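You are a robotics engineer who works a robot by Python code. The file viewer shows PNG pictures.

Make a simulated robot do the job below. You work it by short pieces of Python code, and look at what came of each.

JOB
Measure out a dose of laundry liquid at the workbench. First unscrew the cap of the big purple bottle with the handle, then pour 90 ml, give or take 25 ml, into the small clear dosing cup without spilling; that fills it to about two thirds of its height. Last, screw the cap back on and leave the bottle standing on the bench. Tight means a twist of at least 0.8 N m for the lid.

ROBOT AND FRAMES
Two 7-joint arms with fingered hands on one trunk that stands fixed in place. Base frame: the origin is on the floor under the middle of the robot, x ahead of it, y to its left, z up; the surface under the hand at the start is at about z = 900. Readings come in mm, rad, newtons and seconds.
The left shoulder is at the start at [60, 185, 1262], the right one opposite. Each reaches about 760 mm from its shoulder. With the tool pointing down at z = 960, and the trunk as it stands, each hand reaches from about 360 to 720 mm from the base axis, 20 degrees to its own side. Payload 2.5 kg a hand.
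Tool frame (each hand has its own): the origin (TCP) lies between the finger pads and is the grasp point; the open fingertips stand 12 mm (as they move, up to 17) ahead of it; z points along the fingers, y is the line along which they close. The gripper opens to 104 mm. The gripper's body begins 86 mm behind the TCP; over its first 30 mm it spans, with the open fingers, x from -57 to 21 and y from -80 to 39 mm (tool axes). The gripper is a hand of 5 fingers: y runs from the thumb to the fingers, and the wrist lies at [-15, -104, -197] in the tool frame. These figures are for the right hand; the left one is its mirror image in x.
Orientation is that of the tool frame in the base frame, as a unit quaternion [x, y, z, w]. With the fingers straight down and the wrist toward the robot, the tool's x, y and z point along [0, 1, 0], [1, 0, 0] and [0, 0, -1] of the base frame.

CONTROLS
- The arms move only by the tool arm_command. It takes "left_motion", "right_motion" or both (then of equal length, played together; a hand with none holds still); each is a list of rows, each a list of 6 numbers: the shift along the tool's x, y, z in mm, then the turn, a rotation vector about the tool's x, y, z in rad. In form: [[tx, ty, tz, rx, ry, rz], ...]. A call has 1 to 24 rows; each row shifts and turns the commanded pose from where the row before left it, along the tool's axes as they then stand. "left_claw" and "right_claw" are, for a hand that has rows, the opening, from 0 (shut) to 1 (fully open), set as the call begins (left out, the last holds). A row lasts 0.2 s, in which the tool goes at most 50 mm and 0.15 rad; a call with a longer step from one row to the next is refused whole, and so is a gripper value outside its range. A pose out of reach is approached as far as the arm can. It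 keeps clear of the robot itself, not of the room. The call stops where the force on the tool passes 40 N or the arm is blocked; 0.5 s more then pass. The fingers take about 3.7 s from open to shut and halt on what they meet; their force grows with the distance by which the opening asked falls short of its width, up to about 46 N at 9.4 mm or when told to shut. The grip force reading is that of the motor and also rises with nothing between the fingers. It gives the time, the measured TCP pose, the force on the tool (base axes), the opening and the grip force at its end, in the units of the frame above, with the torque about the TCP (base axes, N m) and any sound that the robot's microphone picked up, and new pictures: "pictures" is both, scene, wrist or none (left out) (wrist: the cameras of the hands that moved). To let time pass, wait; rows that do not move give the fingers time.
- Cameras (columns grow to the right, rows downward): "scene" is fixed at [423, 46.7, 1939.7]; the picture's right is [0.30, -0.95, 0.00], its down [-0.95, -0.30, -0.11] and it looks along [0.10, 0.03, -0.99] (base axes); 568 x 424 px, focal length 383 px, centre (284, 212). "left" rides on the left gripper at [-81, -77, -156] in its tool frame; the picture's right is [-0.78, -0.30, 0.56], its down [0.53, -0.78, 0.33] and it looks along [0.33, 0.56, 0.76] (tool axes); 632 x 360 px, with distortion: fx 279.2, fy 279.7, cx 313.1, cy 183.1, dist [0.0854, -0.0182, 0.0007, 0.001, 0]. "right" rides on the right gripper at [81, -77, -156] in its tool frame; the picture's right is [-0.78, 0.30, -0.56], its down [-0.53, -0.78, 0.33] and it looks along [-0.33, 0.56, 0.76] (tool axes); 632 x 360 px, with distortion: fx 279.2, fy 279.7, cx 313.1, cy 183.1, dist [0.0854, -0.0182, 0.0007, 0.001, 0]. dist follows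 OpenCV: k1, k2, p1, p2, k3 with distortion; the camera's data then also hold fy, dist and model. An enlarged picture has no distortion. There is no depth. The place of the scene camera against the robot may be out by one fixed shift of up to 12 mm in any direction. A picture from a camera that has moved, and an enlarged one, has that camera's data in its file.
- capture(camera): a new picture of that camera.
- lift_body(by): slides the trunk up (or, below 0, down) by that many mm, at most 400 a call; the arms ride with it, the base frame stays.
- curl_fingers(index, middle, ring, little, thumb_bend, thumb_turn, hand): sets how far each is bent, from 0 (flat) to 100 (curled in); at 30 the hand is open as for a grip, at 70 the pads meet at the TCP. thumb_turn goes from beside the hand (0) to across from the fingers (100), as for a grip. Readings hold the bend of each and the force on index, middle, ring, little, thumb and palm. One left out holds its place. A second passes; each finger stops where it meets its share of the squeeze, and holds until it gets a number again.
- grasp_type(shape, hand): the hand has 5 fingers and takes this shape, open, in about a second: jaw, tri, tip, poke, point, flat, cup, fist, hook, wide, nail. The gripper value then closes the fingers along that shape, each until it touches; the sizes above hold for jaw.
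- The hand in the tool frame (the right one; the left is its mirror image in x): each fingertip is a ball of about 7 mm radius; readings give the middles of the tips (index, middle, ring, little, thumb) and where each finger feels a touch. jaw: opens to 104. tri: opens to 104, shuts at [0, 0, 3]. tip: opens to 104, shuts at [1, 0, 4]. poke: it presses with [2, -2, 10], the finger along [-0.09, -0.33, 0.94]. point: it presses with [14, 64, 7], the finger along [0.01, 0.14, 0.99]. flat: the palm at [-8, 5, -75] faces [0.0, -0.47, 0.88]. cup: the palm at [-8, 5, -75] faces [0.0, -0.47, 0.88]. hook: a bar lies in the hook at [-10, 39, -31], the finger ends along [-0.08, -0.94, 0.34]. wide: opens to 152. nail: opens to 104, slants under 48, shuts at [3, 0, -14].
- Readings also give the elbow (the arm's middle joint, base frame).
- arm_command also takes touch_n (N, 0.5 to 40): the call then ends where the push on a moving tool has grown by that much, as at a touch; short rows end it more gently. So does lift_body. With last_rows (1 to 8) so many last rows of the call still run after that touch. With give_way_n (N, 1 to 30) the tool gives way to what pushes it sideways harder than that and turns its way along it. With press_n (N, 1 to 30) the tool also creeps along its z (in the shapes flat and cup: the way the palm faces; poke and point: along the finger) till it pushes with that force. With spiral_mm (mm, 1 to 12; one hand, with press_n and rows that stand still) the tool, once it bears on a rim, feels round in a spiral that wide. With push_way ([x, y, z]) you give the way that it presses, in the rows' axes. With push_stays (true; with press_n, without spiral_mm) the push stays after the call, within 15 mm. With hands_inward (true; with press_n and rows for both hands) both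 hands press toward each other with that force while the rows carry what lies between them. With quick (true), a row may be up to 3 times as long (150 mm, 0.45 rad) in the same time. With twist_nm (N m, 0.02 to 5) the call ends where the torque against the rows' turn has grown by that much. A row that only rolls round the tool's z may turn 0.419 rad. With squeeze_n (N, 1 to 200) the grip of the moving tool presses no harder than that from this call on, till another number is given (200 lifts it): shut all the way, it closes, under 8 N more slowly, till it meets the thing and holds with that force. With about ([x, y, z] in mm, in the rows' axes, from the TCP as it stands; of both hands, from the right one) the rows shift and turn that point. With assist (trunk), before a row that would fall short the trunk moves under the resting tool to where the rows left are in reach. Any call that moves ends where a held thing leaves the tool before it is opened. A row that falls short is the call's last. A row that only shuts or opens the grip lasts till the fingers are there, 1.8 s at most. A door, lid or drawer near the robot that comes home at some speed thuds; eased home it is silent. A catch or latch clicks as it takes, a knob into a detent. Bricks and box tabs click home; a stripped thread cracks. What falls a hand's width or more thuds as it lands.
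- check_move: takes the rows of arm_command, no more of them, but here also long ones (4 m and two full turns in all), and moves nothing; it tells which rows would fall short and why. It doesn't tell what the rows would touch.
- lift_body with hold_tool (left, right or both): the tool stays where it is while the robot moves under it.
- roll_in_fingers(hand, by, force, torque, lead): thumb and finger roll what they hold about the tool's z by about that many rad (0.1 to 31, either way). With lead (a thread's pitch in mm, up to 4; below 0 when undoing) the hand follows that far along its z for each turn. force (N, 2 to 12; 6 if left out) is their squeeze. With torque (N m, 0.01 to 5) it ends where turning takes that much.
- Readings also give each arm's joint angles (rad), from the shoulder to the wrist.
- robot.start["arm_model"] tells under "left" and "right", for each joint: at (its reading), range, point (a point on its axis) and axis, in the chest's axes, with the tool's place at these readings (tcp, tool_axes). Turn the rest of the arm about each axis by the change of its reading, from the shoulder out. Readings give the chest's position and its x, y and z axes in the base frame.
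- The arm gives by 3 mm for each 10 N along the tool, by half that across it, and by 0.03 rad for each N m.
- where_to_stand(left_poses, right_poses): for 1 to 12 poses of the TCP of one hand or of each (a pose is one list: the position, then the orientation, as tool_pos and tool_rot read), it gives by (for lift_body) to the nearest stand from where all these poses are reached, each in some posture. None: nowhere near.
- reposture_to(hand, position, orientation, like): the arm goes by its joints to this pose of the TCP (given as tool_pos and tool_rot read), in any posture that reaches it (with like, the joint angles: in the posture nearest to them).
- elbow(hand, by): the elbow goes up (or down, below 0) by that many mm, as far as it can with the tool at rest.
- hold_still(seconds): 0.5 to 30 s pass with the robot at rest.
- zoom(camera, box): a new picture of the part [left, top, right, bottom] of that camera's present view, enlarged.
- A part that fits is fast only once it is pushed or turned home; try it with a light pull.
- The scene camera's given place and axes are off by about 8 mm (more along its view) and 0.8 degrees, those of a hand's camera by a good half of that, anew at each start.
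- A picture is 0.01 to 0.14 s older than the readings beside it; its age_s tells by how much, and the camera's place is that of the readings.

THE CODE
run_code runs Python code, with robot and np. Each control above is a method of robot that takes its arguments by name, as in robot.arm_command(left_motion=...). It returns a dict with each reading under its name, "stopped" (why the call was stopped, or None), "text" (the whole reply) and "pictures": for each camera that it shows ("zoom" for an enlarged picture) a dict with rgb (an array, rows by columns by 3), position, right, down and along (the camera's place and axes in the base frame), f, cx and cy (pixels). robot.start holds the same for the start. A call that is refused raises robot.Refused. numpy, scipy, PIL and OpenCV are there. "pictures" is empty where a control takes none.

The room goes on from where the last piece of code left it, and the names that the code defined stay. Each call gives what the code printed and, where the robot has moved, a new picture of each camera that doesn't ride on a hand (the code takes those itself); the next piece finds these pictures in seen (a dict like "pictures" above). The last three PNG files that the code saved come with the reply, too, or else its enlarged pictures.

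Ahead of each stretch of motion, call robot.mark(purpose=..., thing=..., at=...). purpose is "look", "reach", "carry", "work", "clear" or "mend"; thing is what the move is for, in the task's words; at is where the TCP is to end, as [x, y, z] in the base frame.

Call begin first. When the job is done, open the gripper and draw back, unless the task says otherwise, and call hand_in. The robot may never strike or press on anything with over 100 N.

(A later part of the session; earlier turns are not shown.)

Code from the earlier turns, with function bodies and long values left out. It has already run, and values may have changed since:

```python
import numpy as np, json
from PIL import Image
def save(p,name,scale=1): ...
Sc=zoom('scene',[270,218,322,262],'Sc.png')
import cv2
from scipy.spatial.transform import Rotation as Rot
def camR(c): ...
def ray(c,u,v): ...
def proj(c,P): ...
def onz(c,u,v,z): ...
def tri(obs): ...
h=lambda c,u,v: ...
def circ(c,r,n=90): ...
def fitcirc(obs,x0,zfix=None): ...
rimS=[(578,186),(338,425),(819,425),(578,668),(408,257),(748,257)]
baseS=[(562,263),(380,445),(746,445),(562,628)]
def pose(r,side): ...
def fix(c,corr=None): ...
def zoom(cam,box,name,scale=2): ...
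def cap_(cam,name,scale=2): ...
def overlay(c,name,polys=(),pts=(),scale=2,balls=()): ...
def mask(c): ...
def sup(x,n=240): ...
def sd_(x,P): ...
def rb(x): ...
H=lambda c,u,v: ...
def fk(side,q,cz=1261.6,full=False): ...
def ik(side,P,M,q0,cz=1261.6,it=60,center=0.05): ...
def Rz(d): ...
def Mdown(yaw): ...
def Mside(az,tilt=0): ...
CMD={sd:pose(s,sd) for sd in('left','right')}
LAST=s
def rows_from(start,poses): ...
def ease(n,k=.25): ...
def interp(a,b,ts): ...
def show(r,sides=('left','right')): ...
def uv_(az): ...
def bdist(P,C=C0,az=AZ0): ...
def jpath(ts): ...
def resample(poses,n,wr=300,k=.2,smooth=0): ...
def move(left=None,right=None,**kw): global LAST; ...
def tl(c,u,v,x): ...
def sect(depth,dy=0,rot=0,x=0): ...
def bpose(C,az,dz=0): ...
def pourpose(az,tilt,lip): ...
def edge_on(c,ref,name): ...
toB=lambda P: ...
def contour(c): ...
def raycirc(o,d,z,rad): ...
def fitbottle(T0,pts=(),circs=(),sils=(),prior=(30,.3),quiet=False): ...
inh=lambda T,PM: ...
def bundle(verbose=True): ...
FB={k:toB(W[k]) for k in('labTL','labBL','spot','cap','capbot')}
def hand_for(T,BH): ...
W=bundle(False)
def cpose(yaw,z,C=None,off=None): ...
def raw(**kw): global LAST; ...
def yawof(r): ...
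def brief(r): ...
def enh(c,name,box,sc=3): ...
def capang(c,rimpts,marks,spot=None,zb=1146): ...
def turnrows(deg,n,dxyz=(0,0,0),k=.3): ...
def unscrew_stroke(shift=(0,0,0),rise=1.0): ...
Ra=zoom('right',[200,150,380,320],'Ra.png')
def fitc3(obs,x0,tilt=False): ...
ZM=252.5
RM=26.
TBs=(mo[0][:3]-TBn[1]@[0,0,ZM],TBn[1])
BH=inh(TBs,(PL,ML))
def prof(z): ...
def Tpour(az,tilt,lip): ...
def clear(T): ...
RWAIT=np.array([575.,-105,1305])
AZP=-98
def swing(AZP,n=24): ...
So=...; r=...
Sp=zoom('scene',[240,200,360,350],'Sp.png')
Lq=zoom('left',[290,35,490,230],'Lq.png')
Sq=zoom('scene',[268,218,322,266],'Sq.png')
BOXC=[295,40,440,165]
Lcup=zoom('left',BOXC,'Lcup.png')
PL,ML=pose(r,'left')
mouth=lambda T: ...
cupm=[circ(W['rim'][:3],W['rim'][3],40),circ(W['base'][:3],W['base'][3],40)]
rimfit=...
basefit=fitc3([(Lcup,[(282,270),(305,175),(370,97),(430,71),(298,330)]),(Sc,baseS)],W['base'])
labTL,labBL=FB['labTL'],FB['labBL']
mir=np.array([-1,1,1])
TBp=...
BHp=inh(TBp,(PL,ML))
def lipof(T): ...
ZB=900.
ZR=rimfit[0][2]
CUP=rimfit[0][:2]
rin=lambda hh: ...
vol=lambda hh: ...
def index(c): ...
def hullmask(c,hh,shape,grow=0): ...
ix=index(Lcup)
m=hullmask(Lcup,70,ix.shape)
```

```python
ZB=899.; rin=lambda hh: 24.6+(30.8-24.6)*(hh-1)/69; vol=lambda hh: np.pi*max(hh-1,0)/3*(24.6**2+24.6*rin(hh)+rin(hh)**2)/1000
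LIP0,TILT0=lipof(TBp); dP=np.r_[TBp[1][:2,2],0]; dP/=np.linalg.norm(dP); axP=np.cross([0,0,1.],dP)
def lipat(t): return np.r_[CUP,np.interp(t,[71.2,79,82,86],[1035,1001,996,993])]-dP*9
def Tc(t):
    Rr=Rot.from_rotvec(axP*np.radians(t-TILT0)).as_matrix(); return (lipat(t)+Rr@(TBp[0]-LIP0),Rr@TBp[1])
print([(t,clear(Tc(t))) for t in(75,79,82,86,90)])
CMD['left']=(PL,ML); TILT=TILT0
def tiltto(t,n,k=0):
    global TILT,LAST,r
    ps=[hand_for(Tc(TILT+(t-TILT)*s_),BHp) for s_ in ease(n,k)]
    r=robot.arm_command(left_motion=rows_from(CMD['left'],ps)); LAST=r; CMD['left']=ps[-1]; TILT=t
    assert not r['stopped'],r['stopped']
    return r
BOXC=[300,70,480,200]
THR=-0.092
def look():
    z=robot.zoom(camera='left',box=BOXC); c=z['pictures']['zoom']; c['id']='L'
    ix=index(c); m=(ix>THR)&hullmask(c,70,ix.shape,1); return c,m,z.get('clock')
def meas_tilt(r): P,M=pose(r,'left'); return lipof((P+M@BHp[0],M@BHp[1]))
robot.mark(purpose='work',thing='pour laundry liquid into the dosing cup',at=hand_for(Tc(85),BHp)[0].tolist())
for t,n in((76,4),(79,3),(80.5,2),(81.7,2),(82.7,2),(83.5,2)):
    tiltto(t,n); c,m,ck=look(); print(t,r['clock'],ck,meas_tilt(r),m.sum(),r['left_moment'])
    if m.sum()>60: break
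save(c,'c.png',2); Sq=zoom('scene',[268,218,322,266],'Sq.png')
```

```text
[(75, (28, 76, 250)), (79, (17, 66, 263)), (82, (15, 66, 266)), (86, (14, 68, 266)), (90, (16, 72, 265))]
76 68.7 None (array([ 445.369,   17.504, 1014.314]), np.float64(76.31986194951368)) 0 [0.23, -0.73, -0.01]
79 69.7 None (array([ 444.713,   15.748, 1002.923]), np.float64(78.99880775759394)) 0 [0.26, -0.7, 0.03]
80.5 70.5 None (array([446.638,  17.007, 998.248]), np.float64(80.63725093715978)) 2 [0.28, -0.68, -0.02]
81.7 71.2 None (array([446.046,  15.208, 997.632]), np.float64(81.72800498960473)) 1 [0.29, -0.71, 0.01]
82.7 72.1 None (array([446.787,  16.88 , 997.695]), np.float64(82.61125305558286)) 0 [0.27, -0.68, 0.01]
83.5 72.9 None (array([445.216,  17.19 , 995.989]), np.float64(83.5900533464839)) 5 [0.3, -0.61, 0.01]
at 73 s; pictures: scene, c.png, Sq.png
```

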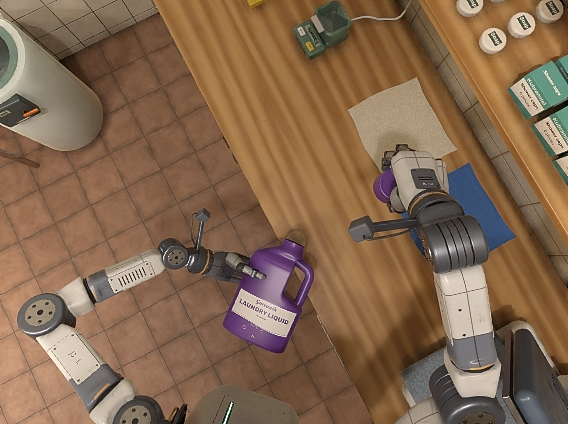

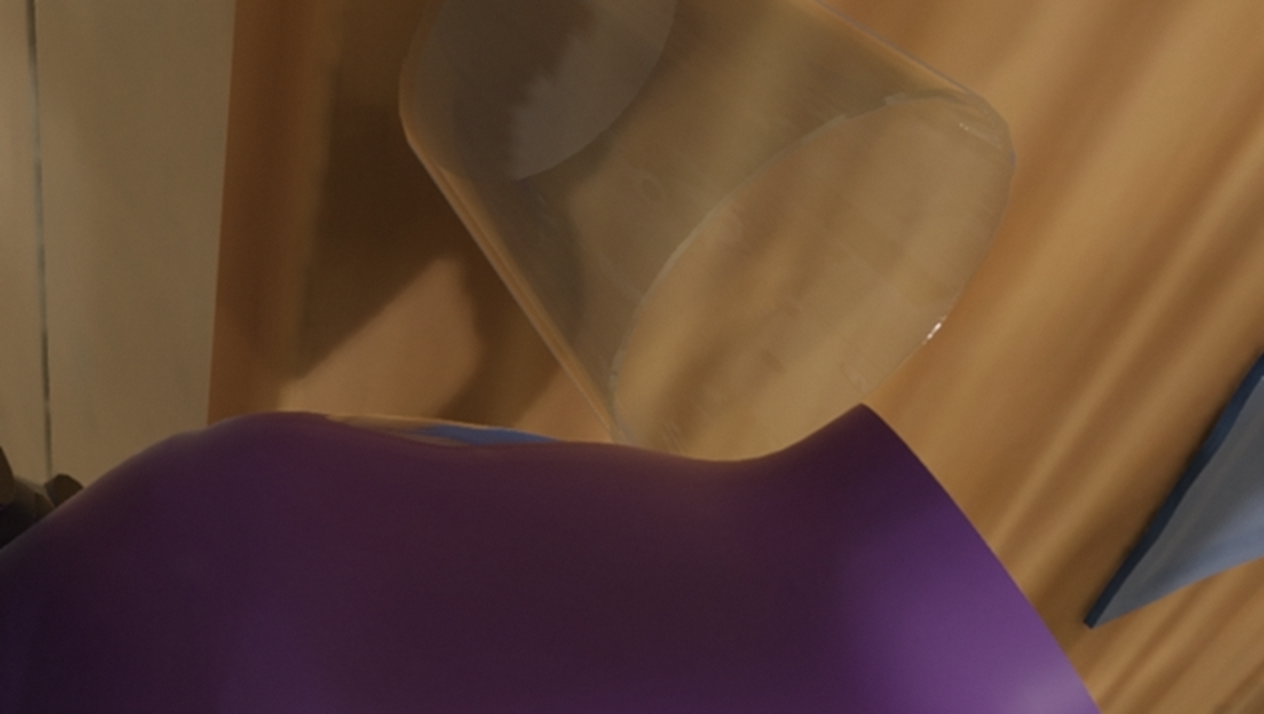

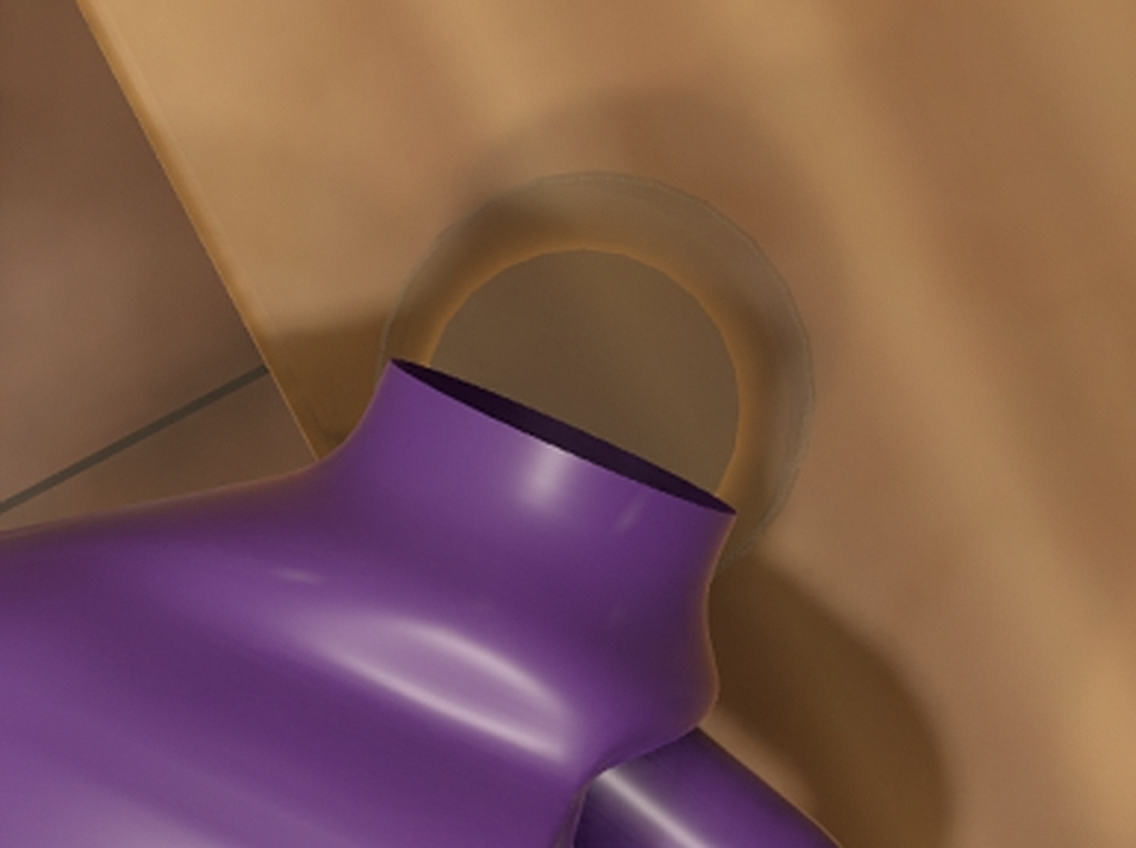

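```python
BOXC=[330,25,480,180]
c0,m0,_=look(); print(m0.sum())
def level(c,m):
    best=(0,0)
    for hh in range(1,71,1):
        k=hullmask(c,hh,m.shape); iou=(k&m).sum()/max(1,(k|m).sum())
        if iou>best[0]: best=(round(float(iou),2),hh)
    return best
for t in(84.1,84.7,85.3,85.9):
    tiltto(t,2); c,m,ck=look(); print(t,r['clock'],meas_tilt(r),m.sum(),r['left_moment'])
    if m.sum()>150: break
save(c,'c.png',2); print(level(c,m))
```

```text
0
84.1 73.8 (array([443.696,  16.861, 997.08 ]), np.float64(83.83054606699096)) 2 [0.26, -0.63, 0.03]
84.7 74.6 (array([445.514,  16.986, 996.728]), np.float64(84.57212768384788)) 1 [0.26, -0.64, 0.0]
85.3 75.4 (array([444.62 ,  15.63 , 994.668]), np.float64(85.22696200779978)) 2 [0.32, -0.57, 0.02]
85.9 76.2 (array([445.95 ,  16.828, 994.821]), np.float64(85.9706654638828)) 0 [0.29, -0.63, 0.01]
(0, 0)
at 76 s; pictures: scene, c.png
```

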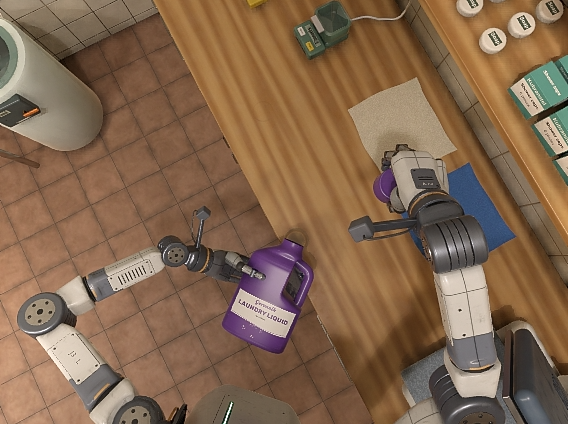

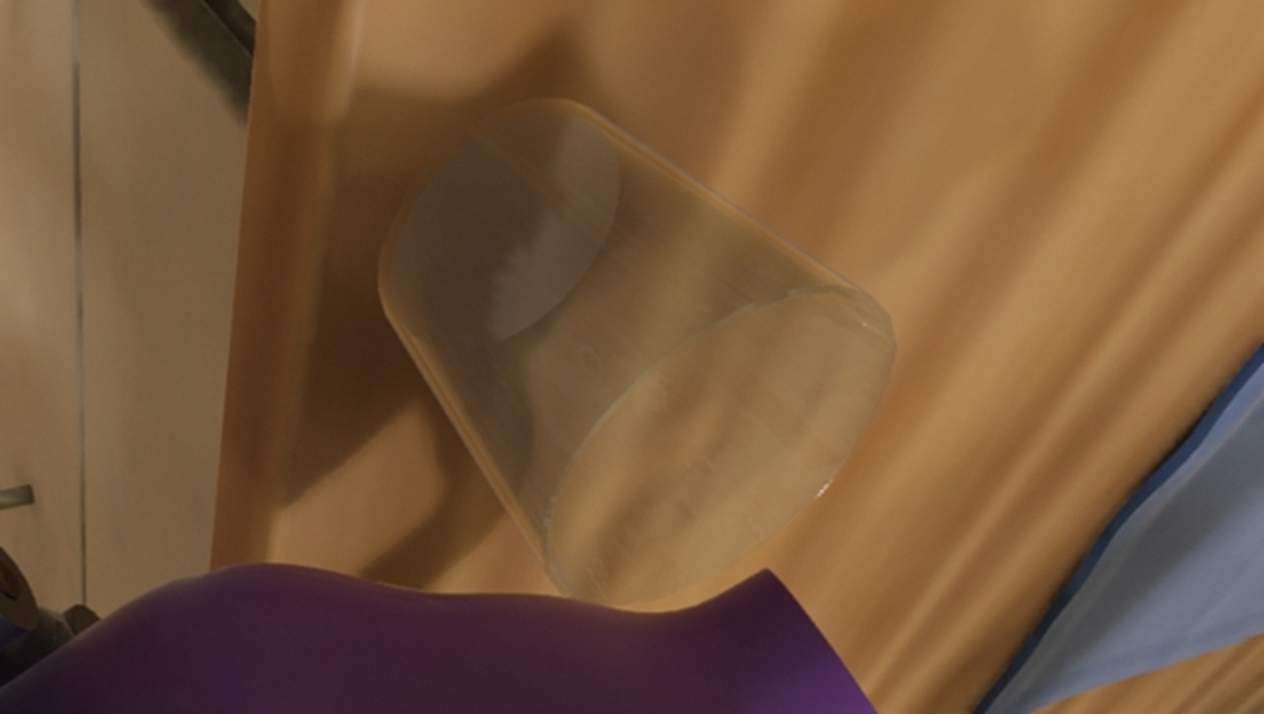

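```python
for t in(86.5,87.1,87.7,88.3):
    tiltto(t,2); c,m,ck=look(); print(t,r['clock'],meas_tilt(r),m.sum(),r['left_moment'])
    if m.sum()>150: break
lv=level(c,m); print(lv)
if lv[0]>.4 and lv[1]>15: tiltto(TILT-4,2)
save(c,'c.png',2); Sp=zoom('scene',[210,215,330,360],'Sp.png')
```

```text
86.5 79.5 (array([446.469,  18.974, 994.403]), np.float64(86.54680981531739)) 0 [0.28, -0.66, 0.0]
87.1 80.4 (array([445.933,  17.759, 995.159]), np.float64(87.10994969173014)) 0 [0.29, -0.63, -0.04]
87.7 81.0 (array([445.482,  18.201, 994.414]), np.float64(87.52423449738318)) 0 [0.27, -0.66, -0.02]
88.3 81.8 (array([445.173,  16.825, 994.074]), np.float64(88.41401747512478)) 0 [0.34, -0.61, 0.01]
(0, 0)
at 82 s; pictures: scene, c.png, Sp.png
```

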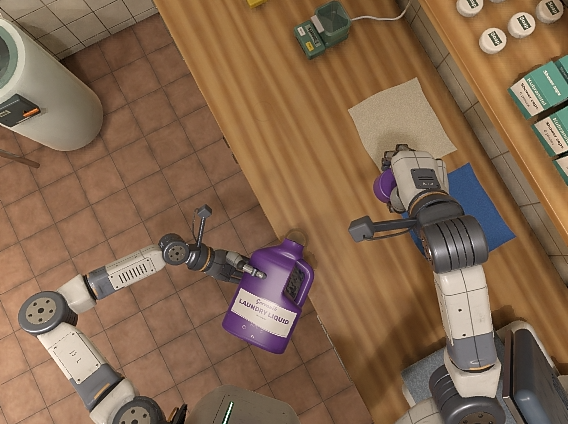

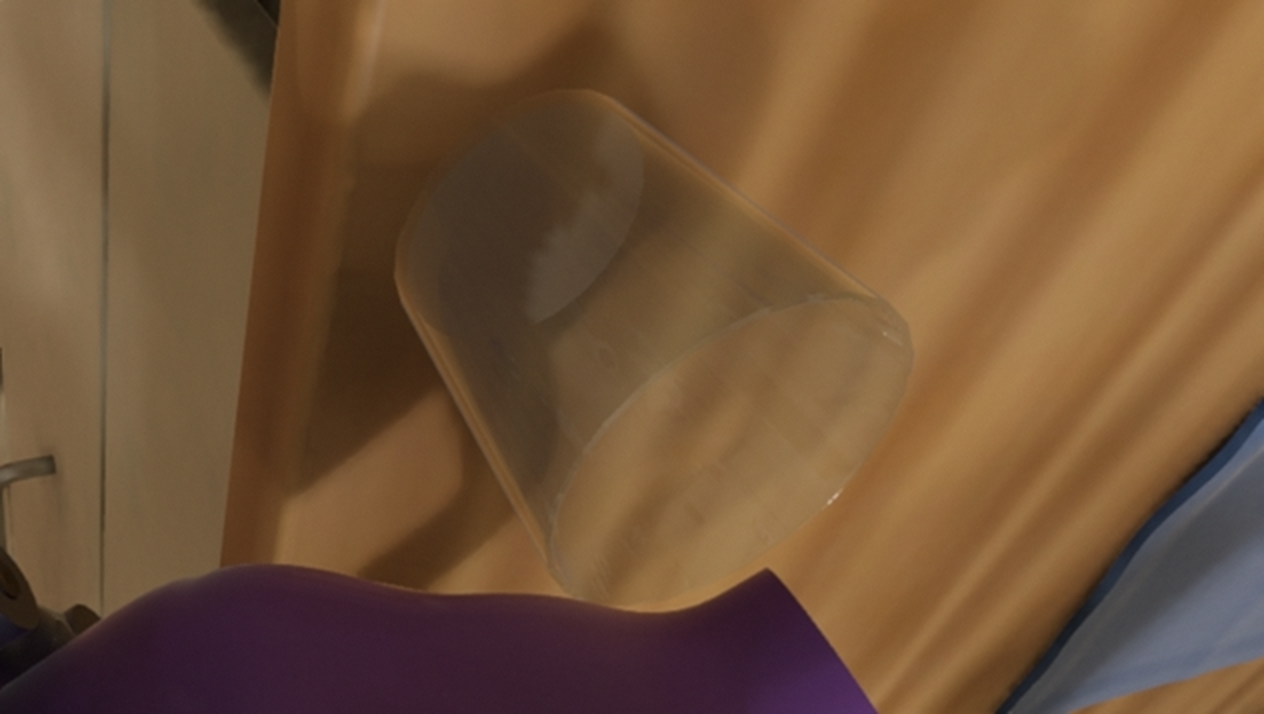

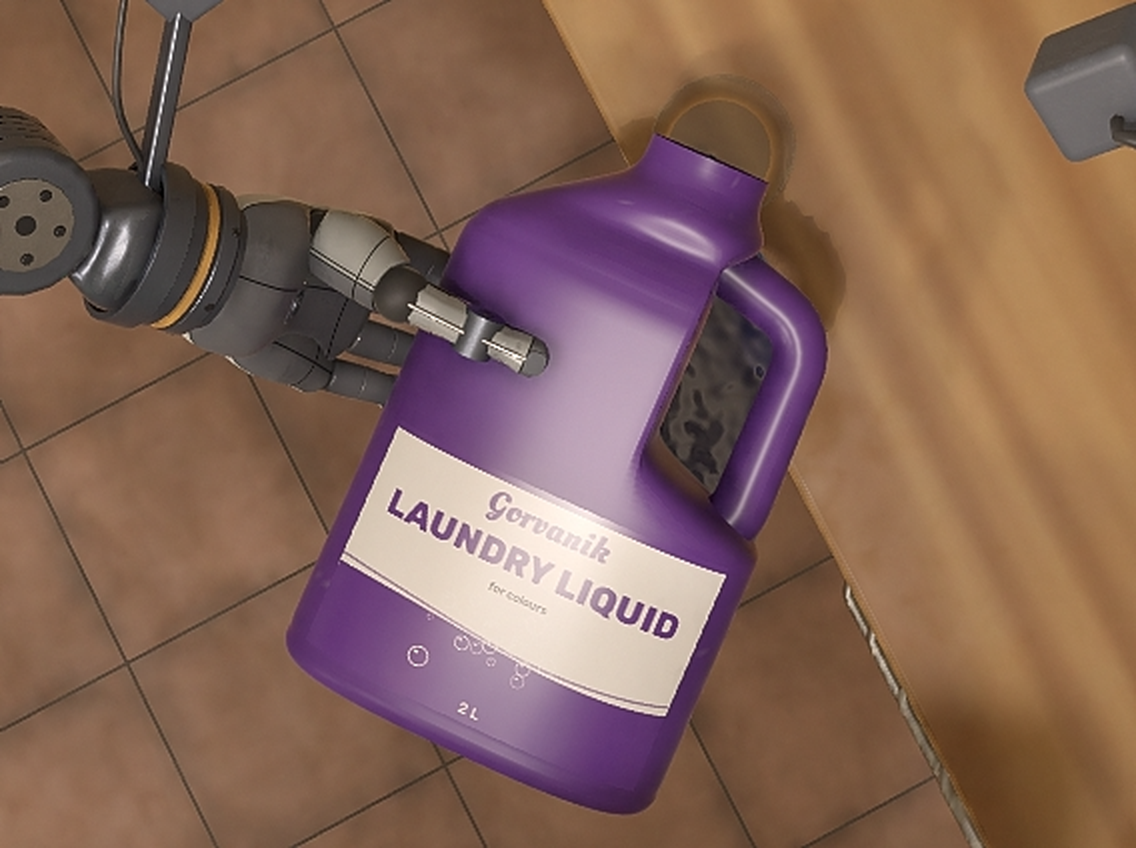

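```python
def level(c,m):
    f=fix(c); base=proj(f,circ([*CUP,ZB+1],24.6,32)); m2=m[::2,::2]; best=(0,0)
    for hh in range(1,71,1):
        k=np.zeros(m2.shape,np.uint8); cv2.fillConvexPoly(k,cv2.convexHull(np.round(np.r_[base,proj(f,circ([*CUP,ZB+hh],rin(hh),32))]*4).astype(np.int32)),1,shift=3); k=k>0
        iou=(k&m2).sum()/max(1,(k|m2).sum())
        if iou>best[0]: best=(float(iou),hh)
    return best
LOG=[]; PICS=[]
def pour(tmax):
    seen_=0; bad=0; V=0; rate=0; hist=[]
    for it in range(30):
        if not seen_:
            if TILT+.6>tmax: return 'no flow'
            tiltto(TILT+.6,2)
        else: tiltto(TILT+(.3 if (rate<9 and V<75) else .01),1)
        c,m,_=look(); n=int(m.sum()); PICS.append(c); iou,hh=level(c,m) if n>150 else (0,0)
        V=vol(hh) if iou>.45 else 0; hist.append((r['clock'],V))
        if len(hist)>1: rate=max((V-hist[-2][1])/(hist[-1][0]-hist[-2][0]),(V-hist[max(-3,-len(hist))][1])/(hist[-1][0]-hist[max(-3,-len(hist))][0]))
        print('%.2f t%.1f real %.2f n%d iou%.2f h%d V%.0f rate%.1f'%(TILT,r['clock'],meas_tilt(r)[1],n,iou,hh,V,rate))
        if n>150: seen_+=1
        if seen_: bad=bad+1 if iou<.6 else 0
        if V+rate*.8>=86 or bad>=3:
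            tiltto(TILT-7,3); return 'back'
    tiltto(TILT-7,3); return 'timeout'
print(pour(92.6)); c,m,_=look(); print(r['clock'],level(c,m)); save(c,'c.png',2)
Image.fromarray(np.vstack([np.hstack([p_['rgb'] for p_ in PICS[-4:-2]]),np.hstack([p_['rgb'] for p_ in PICS[-2:]])]).astype(np.uint8)).save('seq.png') if len(PICS)>=4 else None
```

```text
88.90 t85.8 real 88.99 n0 iou0.00 h0 V0 rate0.0
89.50 t86.4 real 89.47 n0 iou0.00 h0 V0 rate0.0
90.10 t87.2 real 90.13 n417 iou0.01 h35 V0 rate0.0
90.40 t87.9 real 90.63 n1217 iou0.06 h2 V0 rate0.0
90.70 t88.6 real 90.68 n6280 iou0.38 h1 V0 rate0.0
back
89.8 (0.7968540829986613, 5)
at 90 s; pictures: scene, c.png, seq.png
```

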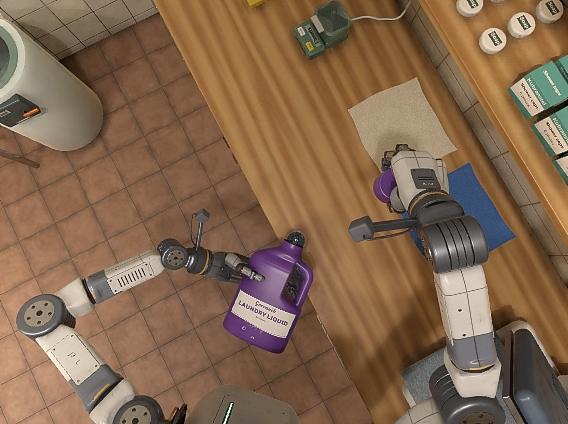

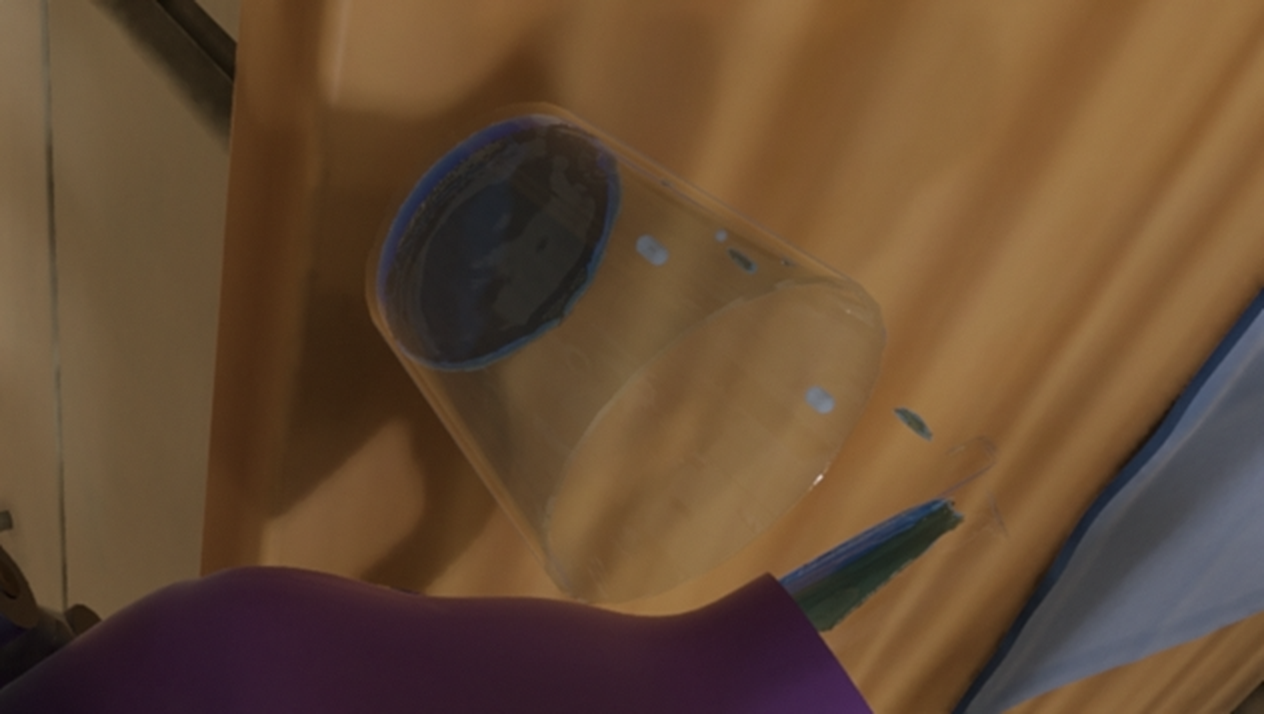

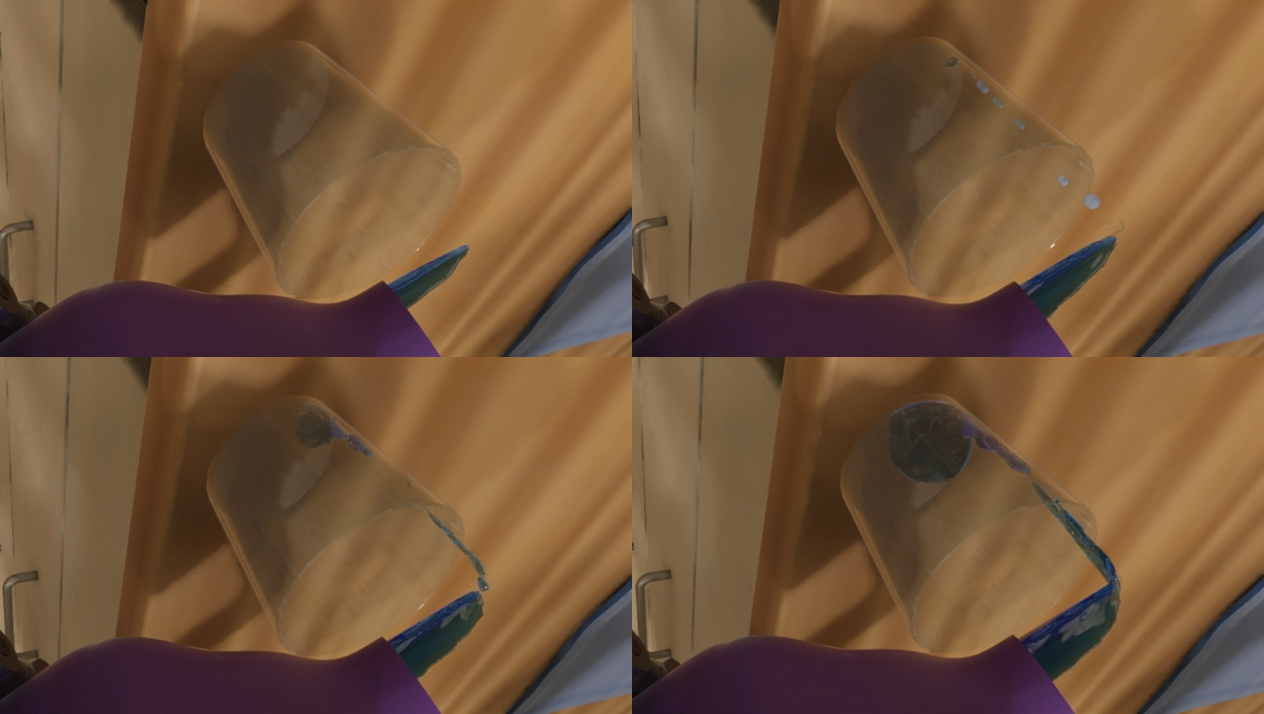

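```python
def inplane(c,u,v):
    o,d=ray(fix(c),u,v); P0=np.r_[CUP,ZR]; t=(P0-o)@axP/(d@axP); P=o+t*d; return round((P-P0)@dP,1),round(P[2],1)
print('tip',inplane(PICS[-4],466,247),inplane(PICS[-3],1116-632,237),inplane(PICS[-2],478,595-357),inplane(PICS[-1],1108-632,585-357))
print('visible lip',inplane(PICS[-1],1025-632,642-357))
print('stream',[inplane(PICS[-1],u-632,v-357) for u,v in((1112,570),(1070,520),(1037,485),(1005,455),(975,432))],[inplane(PICS[-2],u,v-357) for u,v in((480,570),(430,513),(350,440))])
Sq=zoom('scene',[262,205,332,266],'Sq.png'); Rq=zoom('right',[0,230,120,330],'Rq.png'); c,m,_=look(); print(level(c,m)); save(c,'c.png',2)
```

```text
tip (np.float64(19.1), np.float64(992.7)) (np.float64(22.8), np.float64(992.0)) (np.float64(22.1), np.float64(990.6)) (np.float64(23.1), np.float64(987.9))
visible lip (np.float64(-4.6), np.float64(990.3))
stream [(np.float64(26.6), np.float64(984.3)), (np.float64(27.4), np.float64(961.2)), (np.float64(27.3), np.float64(942.4)), (np.float64(26.3), np.float64(923.9)), (np.float64(24.2), np.float64(906.9))] [(np.float64(26.9), np.float64(983.8)), (np.float64(27.5), np.float64(956.9)), (np.float64(24.5), np.float64(911.9))]
(0.8193570929419987, 5)
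at 93 s; pictures: Sq.png, Rq.png, c.png
```

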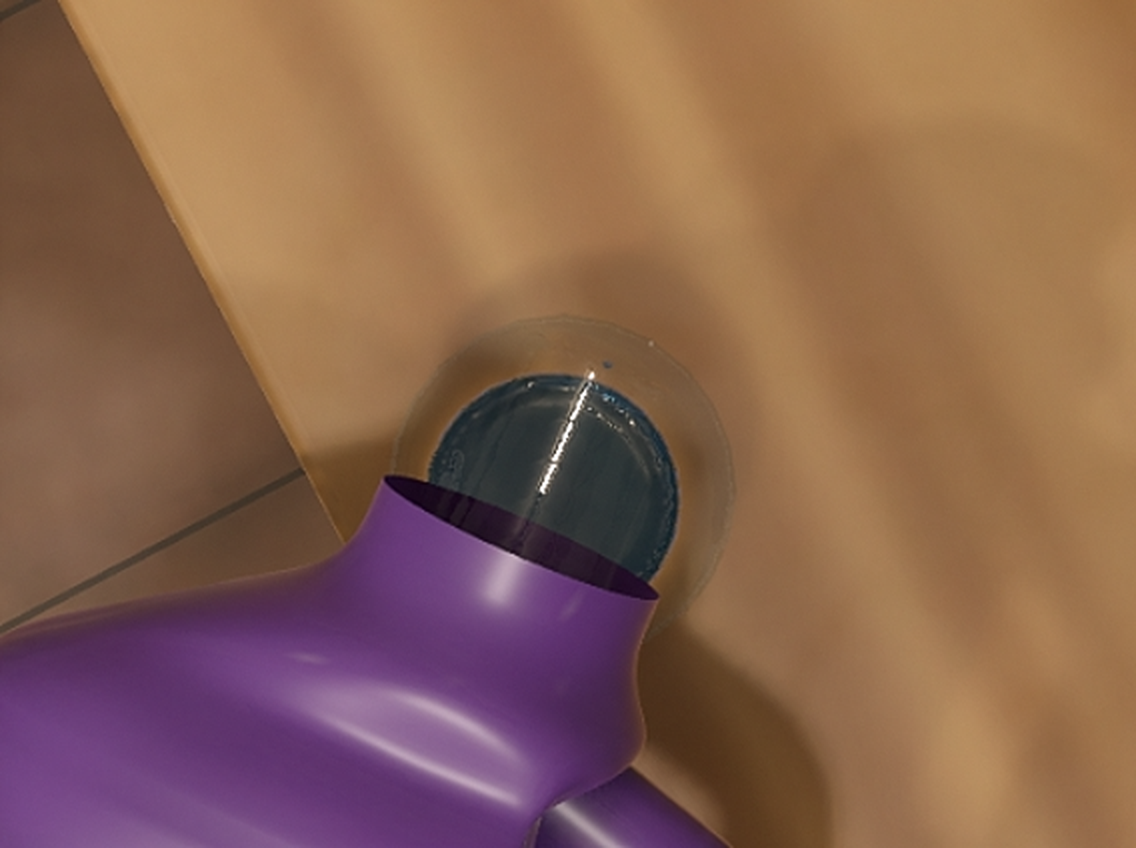

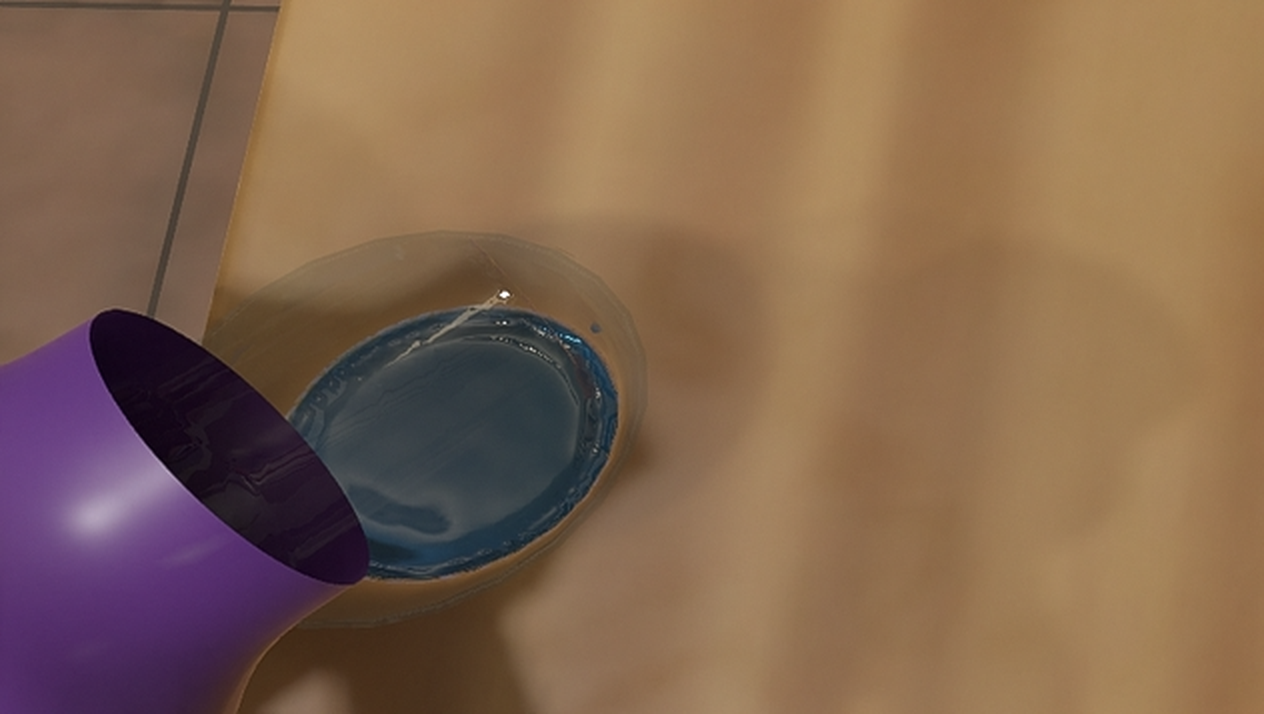

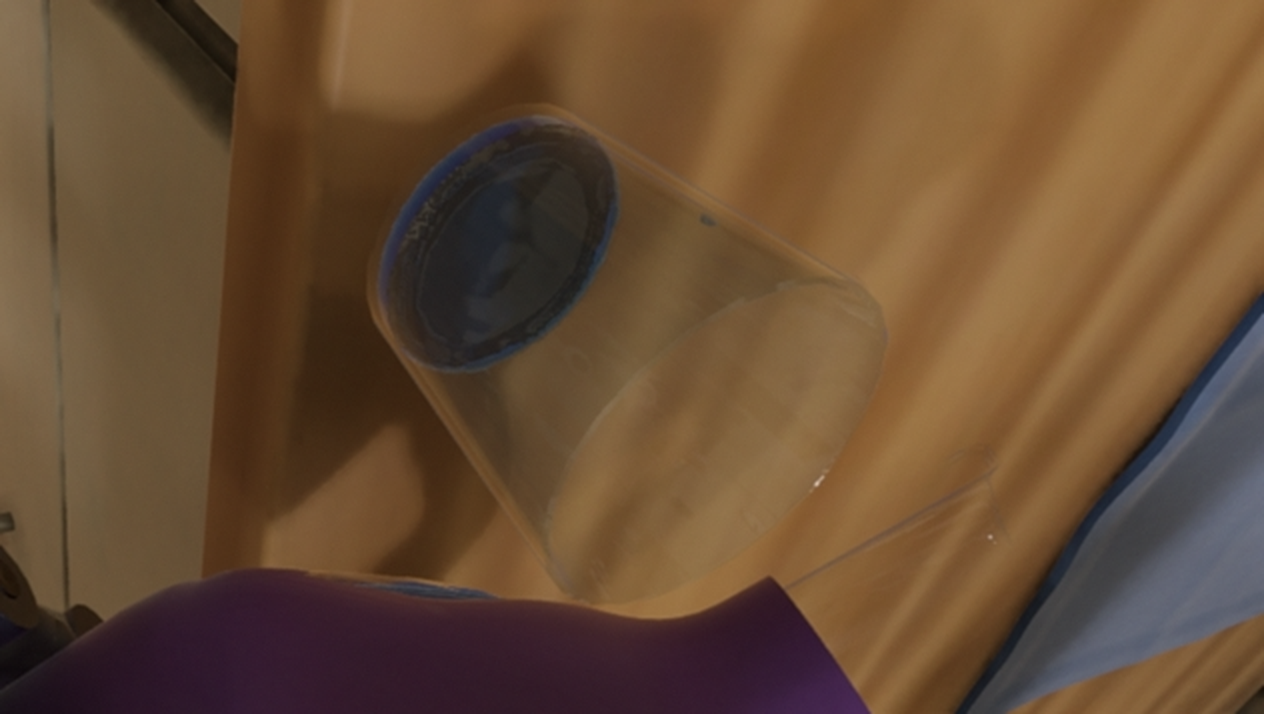

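```python
TB_=TILT
def lipat(t): return np.r_[CUP,np.interp(t,[71.2,79,82,86],[1035,1001,996,993])]-dP*(9+BACK(t))
BACK=lambda t: 29*np.clip((t-TB_)/(88.8-TB_),0,1)
robot.mark(purpose='work',thing='pour laundry liquid into the dosing cup',at=hand_for(Tc(91),BHp)[0].tolist())
ps=[hand_for(Tc(t),BHp) for t in list(TB_+(88.8-TB_)*ease(7,.4))+[89.4,90,90.5,90.8]]
r=robot.arm_command(left_motion=rows_from(CMD['left'],ps)); CMD['left']=ps[-1]; TILT=90.8
BACK=lambda t: 29
PICS=[]; hist=[]; rate=0
for it in range(30):
    c,m,_=look(); m=cv2.morphologyEx(m.astype(np.uint8),cv2.MORPH_CLOSE,np.ones((7,7),np.uint8))>0
    PICS.append(c); iou,hh=level(c,m); V=vol(hh); hist.append((r['clock'],V))
    if len(hist)>1: k=max(-3,-len(hist)); rate=(V-hist[k][1])/(hist[-1][0]-hist[k][0])
    print('%.2f t%.1f real %.2f iou%.2f h%d V%.0f rate%.1f'%(TILT,r['clock'],meas_tilt(r)[1],iou,hh,V,rate))
    if V+rate*1.1>=88 or iou<.55: break
    tiltto(TILT+(.25 if (rate<9 and V<72 and TILT<92.6) else .01),1)
tiltto(TILT-8,3)
c,m,_=look(); print(r['clock'],level(c,m)); save(c,'c.png',2)
sel=[PICS[i] for i in np.linspace(0,len(PICS)-1,4).astype(int)]
Image.fromarray(np.vstack([np.hstack([p_['rgb'] for p_ in sel[:2]]),np.hstack([p_['rgb'] for p_ in sel[2:]])]).astype(np.uint8)).save('seq.png')
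```

```text
90.80 t95.9 real 90.85 iou0.93 h5 V8 rate0.0
91.05 t96.5 real 90.84 iou0.81 h6 V10 rate3.3
91.30 t97.0 real 91.42 iou0.80 h6 V10 rate1.8
91.55 t97.4 real 91.49 iou0.78 h6 V10 rate0.0
91.80 t97.9 real 91.51 iou0.55 h14 V26 rate18.0
91.81 t98.3 real 91.49 iou0.53 h16 V30 rate22.7
99.5 (0.3305047867711053, 20)
at 100 s; pictures: scene, c.png, seq.png
```

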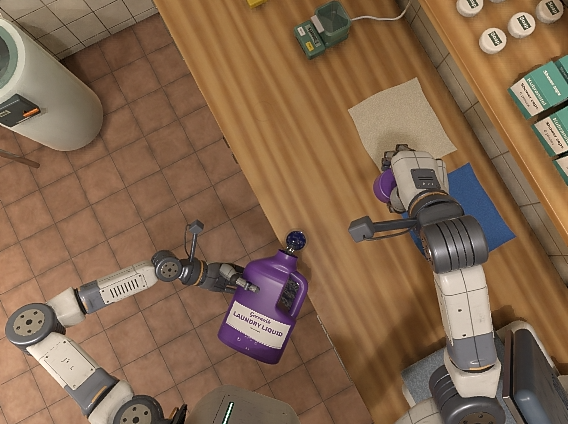

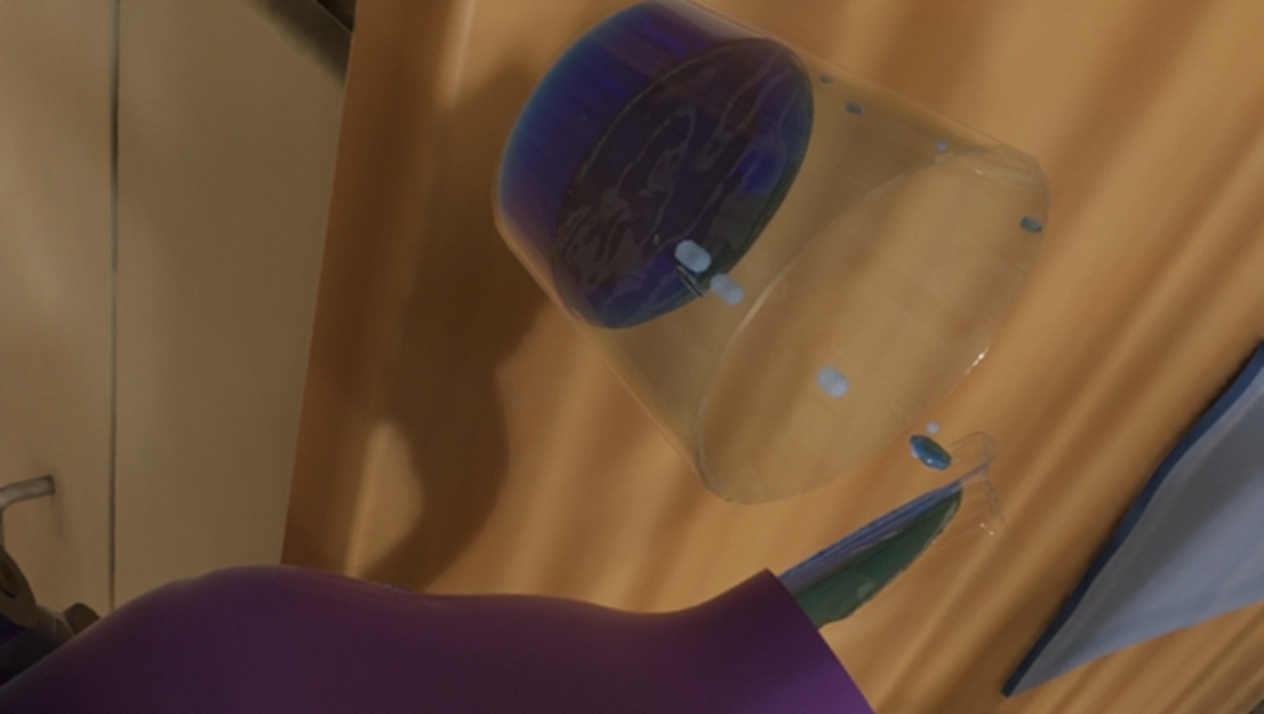

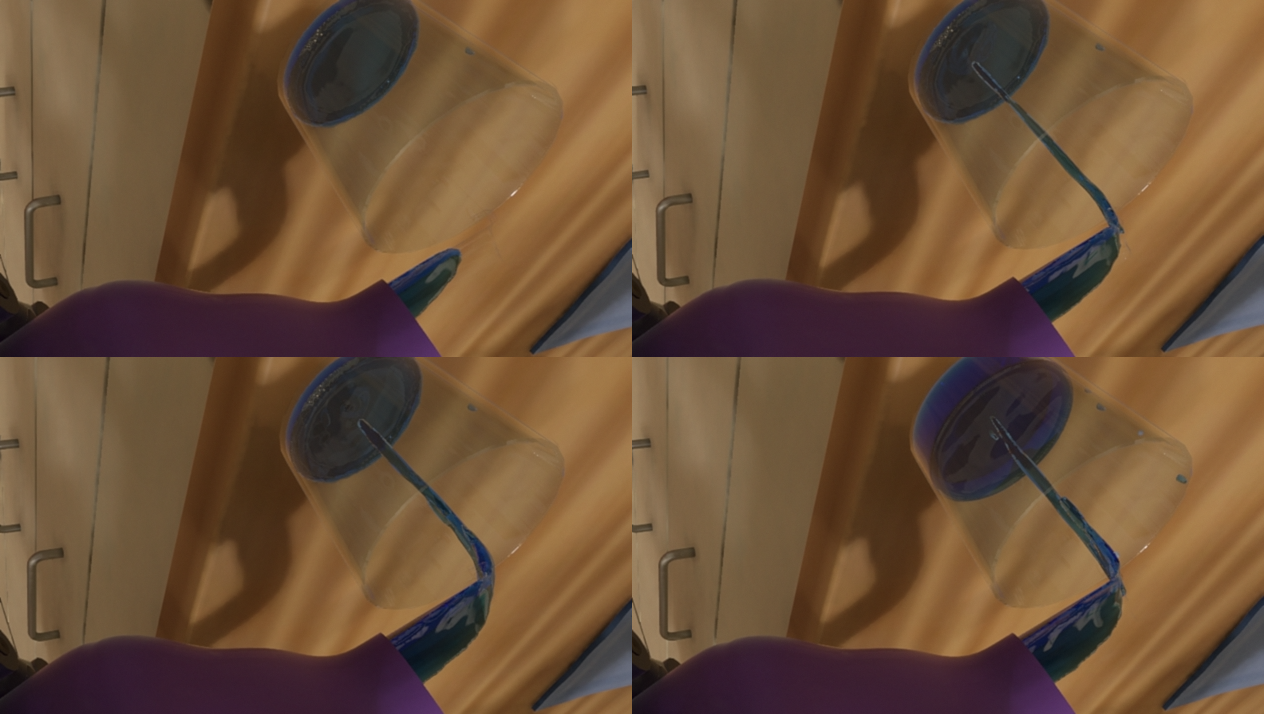

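```python
BOXC=[345,10,495,170]
def liq(c):
    a=cv2.GaussianBlur(np.asarray(c['rgb']).astype(np.float32),(0,0),1.0); ix=(a[...,2]-a[...,0])/(a[...,2]+a[...,0]+1)
    m=((ix>-0.17)&hullmask(c,70,ix.shape,1)).astype(np.uint8)
    m=cv2.morphologyEx(m,cv2.MORPH_CLOSE,np.ones((7,7),np.uint8))
    cs,_=cv2.findContours(m,cv2.RETR_EXTERNAL,cv2.CHAIN_APPROX_SIMPLE); cv2.drawContours(m,cs,-1,1,-1)
    return cv2.morphologyEx(m,cv2.MORPH_OPEN,cv2.getStructuringElement(cv2.MORPH_ELLIPSE,(27,27)))>0
def look():
    c=robot.zoom(camera='left',box=BOXC)['pictures']['zoom']; c['id']='L'; return c,liq(c),None
print([level(p_,liq(p_)) for p_ in PICS+[c]])
c,m,_=look(); lv=level(c,m); print(lv,vol(lv[1]))
overlay(c,'c.png',[circ([*CUP,ZB+hh],rin(hh),50) for hh in(1,lv[1],43,70)])
```

```text
[(0.9360701974302726, 5), (0.926571250777847, 6), (0.9226569608735213, 6), (0.9158850226928895, 6), (0.9275181204698826, 13), (0.9280055917986952, 16), (0.9238440616500453, 19)]
(0.812408043158411, 18) 34.368263568526906
at 101 s; pictures: c.png
```

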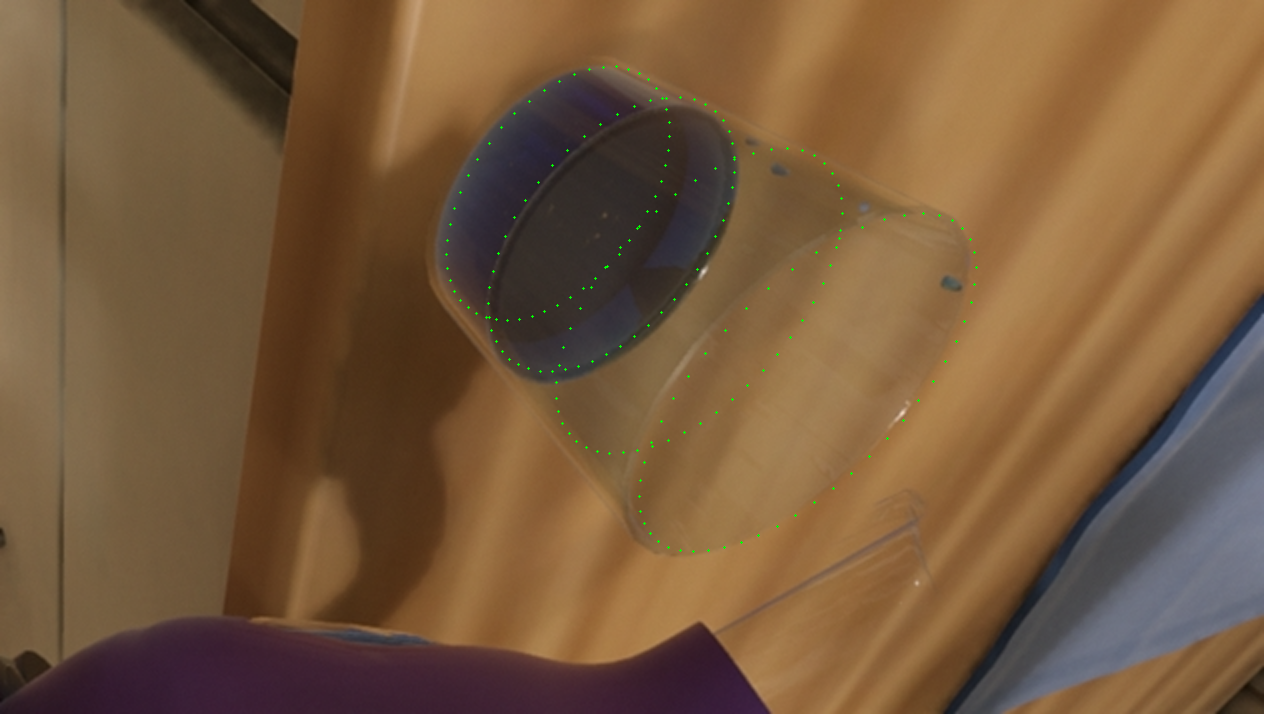

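```python
def liq(c):
    a=cv2.GaussianBlur(np.asarray(c['rgb']).astype(np.float32),(0,0),1.0); ix=(a[...,2]-a[...,0])/(a[...,2]+a[...,0]+1)
    m=(((ix>-0.18)|(a[...,0]<70))&hullmask(c,70,ix.shape,1)).astype(np.uint8)
    m=cv2.morphologyEx(m,cv2.MORPH_CLOSE,np.ones((7,7),np.uint8))
    cs,_=cv2.findContours(m,cv2.RETR_EXTERNAL,cv2.CHAIN_APPROX_SIMPLE); cv2.drawContours(m,cs,-1,1,-1)
    return cv2.morphologyEx(m,cv2.MORPH_OPEN,cv2.getStructuringElement(cv2.MORPH_ELLIPSE,(27,27)))>0
tests=[level(p_,liq(p_)) for p_ in PICS+[c]]; print(tests)
assert min(t_[0] for t_ in tests)>.85
robot.mark(purpose='work',thing='pour laundry liquid into the dosing cup',at=hand_for(Tc(92),BHp)[0].tolist())
ps=[hand_for(Tc(t),BHp) for t in (85,86.8,88.5,89.8,90.7,91.3,91.6)]
r=robot.arm_command(left_motion=rows_from(CMD['left'],ps)); CMD['left']=ps[-1]; TILT=91.6
PICS=[]; hist=[]; rate=0; bad=0
for it in range(30):
    c,m,_=look(); PICS.append(c); iou,hh=level(c,m); V=vol(hh); hist.append((r['clock'],V))
    if len(hist)>1: k=max(-4,-len(hist)); rate=(V-hist[k][1])/(hist[-1][0]-hist[k][0])
    print('%.2f t%.1f real %.2f iou%.2f h%d V%.0f rate%.1f'%(TILT,r['clock'],meas_tilt(r)[1],iou,hh,V,rate))
    bad=bad+1 if iou<.55 else 0
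    if V+rate*.85>=89 or bad>=2: break
    tiltto(TILT+(.15 if (rate<9 and V<75 and TILT<92.8) else .03),1)
tiltto(TILT-8,3)
c,m,_=look(); print(r['clock'],level(c,m)); overlay(c,'c.png',[circ([*CUP,ZB+hh],rin(hh),50) for hh in(1,43,70)])
sel=[PICS[i] for i in np.linspace(0,len(PICS)-1,4).astype(int)]
Image.fromarray(np.vstack([np.hstack([p_['rgb'] for p_ in sel[:2]]),np.hstack([p_['rgb'] for p_ in sel[2:]])]).astype(np.uint8)).save('seq.png')
```

```text
[(0.9683782091421416, 5), (0.947417548226509, 6), (0.9354349802970597, 6), (0.9413720157147174, 6), (0.9593414816662509, 13), (0.95324494068388, 16), (0.9194532584818159, 18)]
91.60 t102.4 real 91.81 iou0.92 h19 V37 rate0.0
91.75 t103.0 real 91.65 iou0.93 h22 V43 rate10.9
91.78 t103.4 real 91.74 iou0.92 h24 V48 rate11.0
91.81 t103.8 real 91.74 iou0.93 h26 V52 rate11.1
91.84 t104.4 real 91.73 iou0.91 h30 V61 rate12.9
91.87 t104.8 real 91.67 iou0.91 h32 V66 rate13.1
91.90 t105.2 real 91.73 iou0.91 h34 V71 rate13.3
91.93 t106.1 real 91.67 iou0.90 h38 V80 rate11.2
107.2 (0.9198958492877929, 41)
at 107 s; pictures: scene, c.png, seq.png
```

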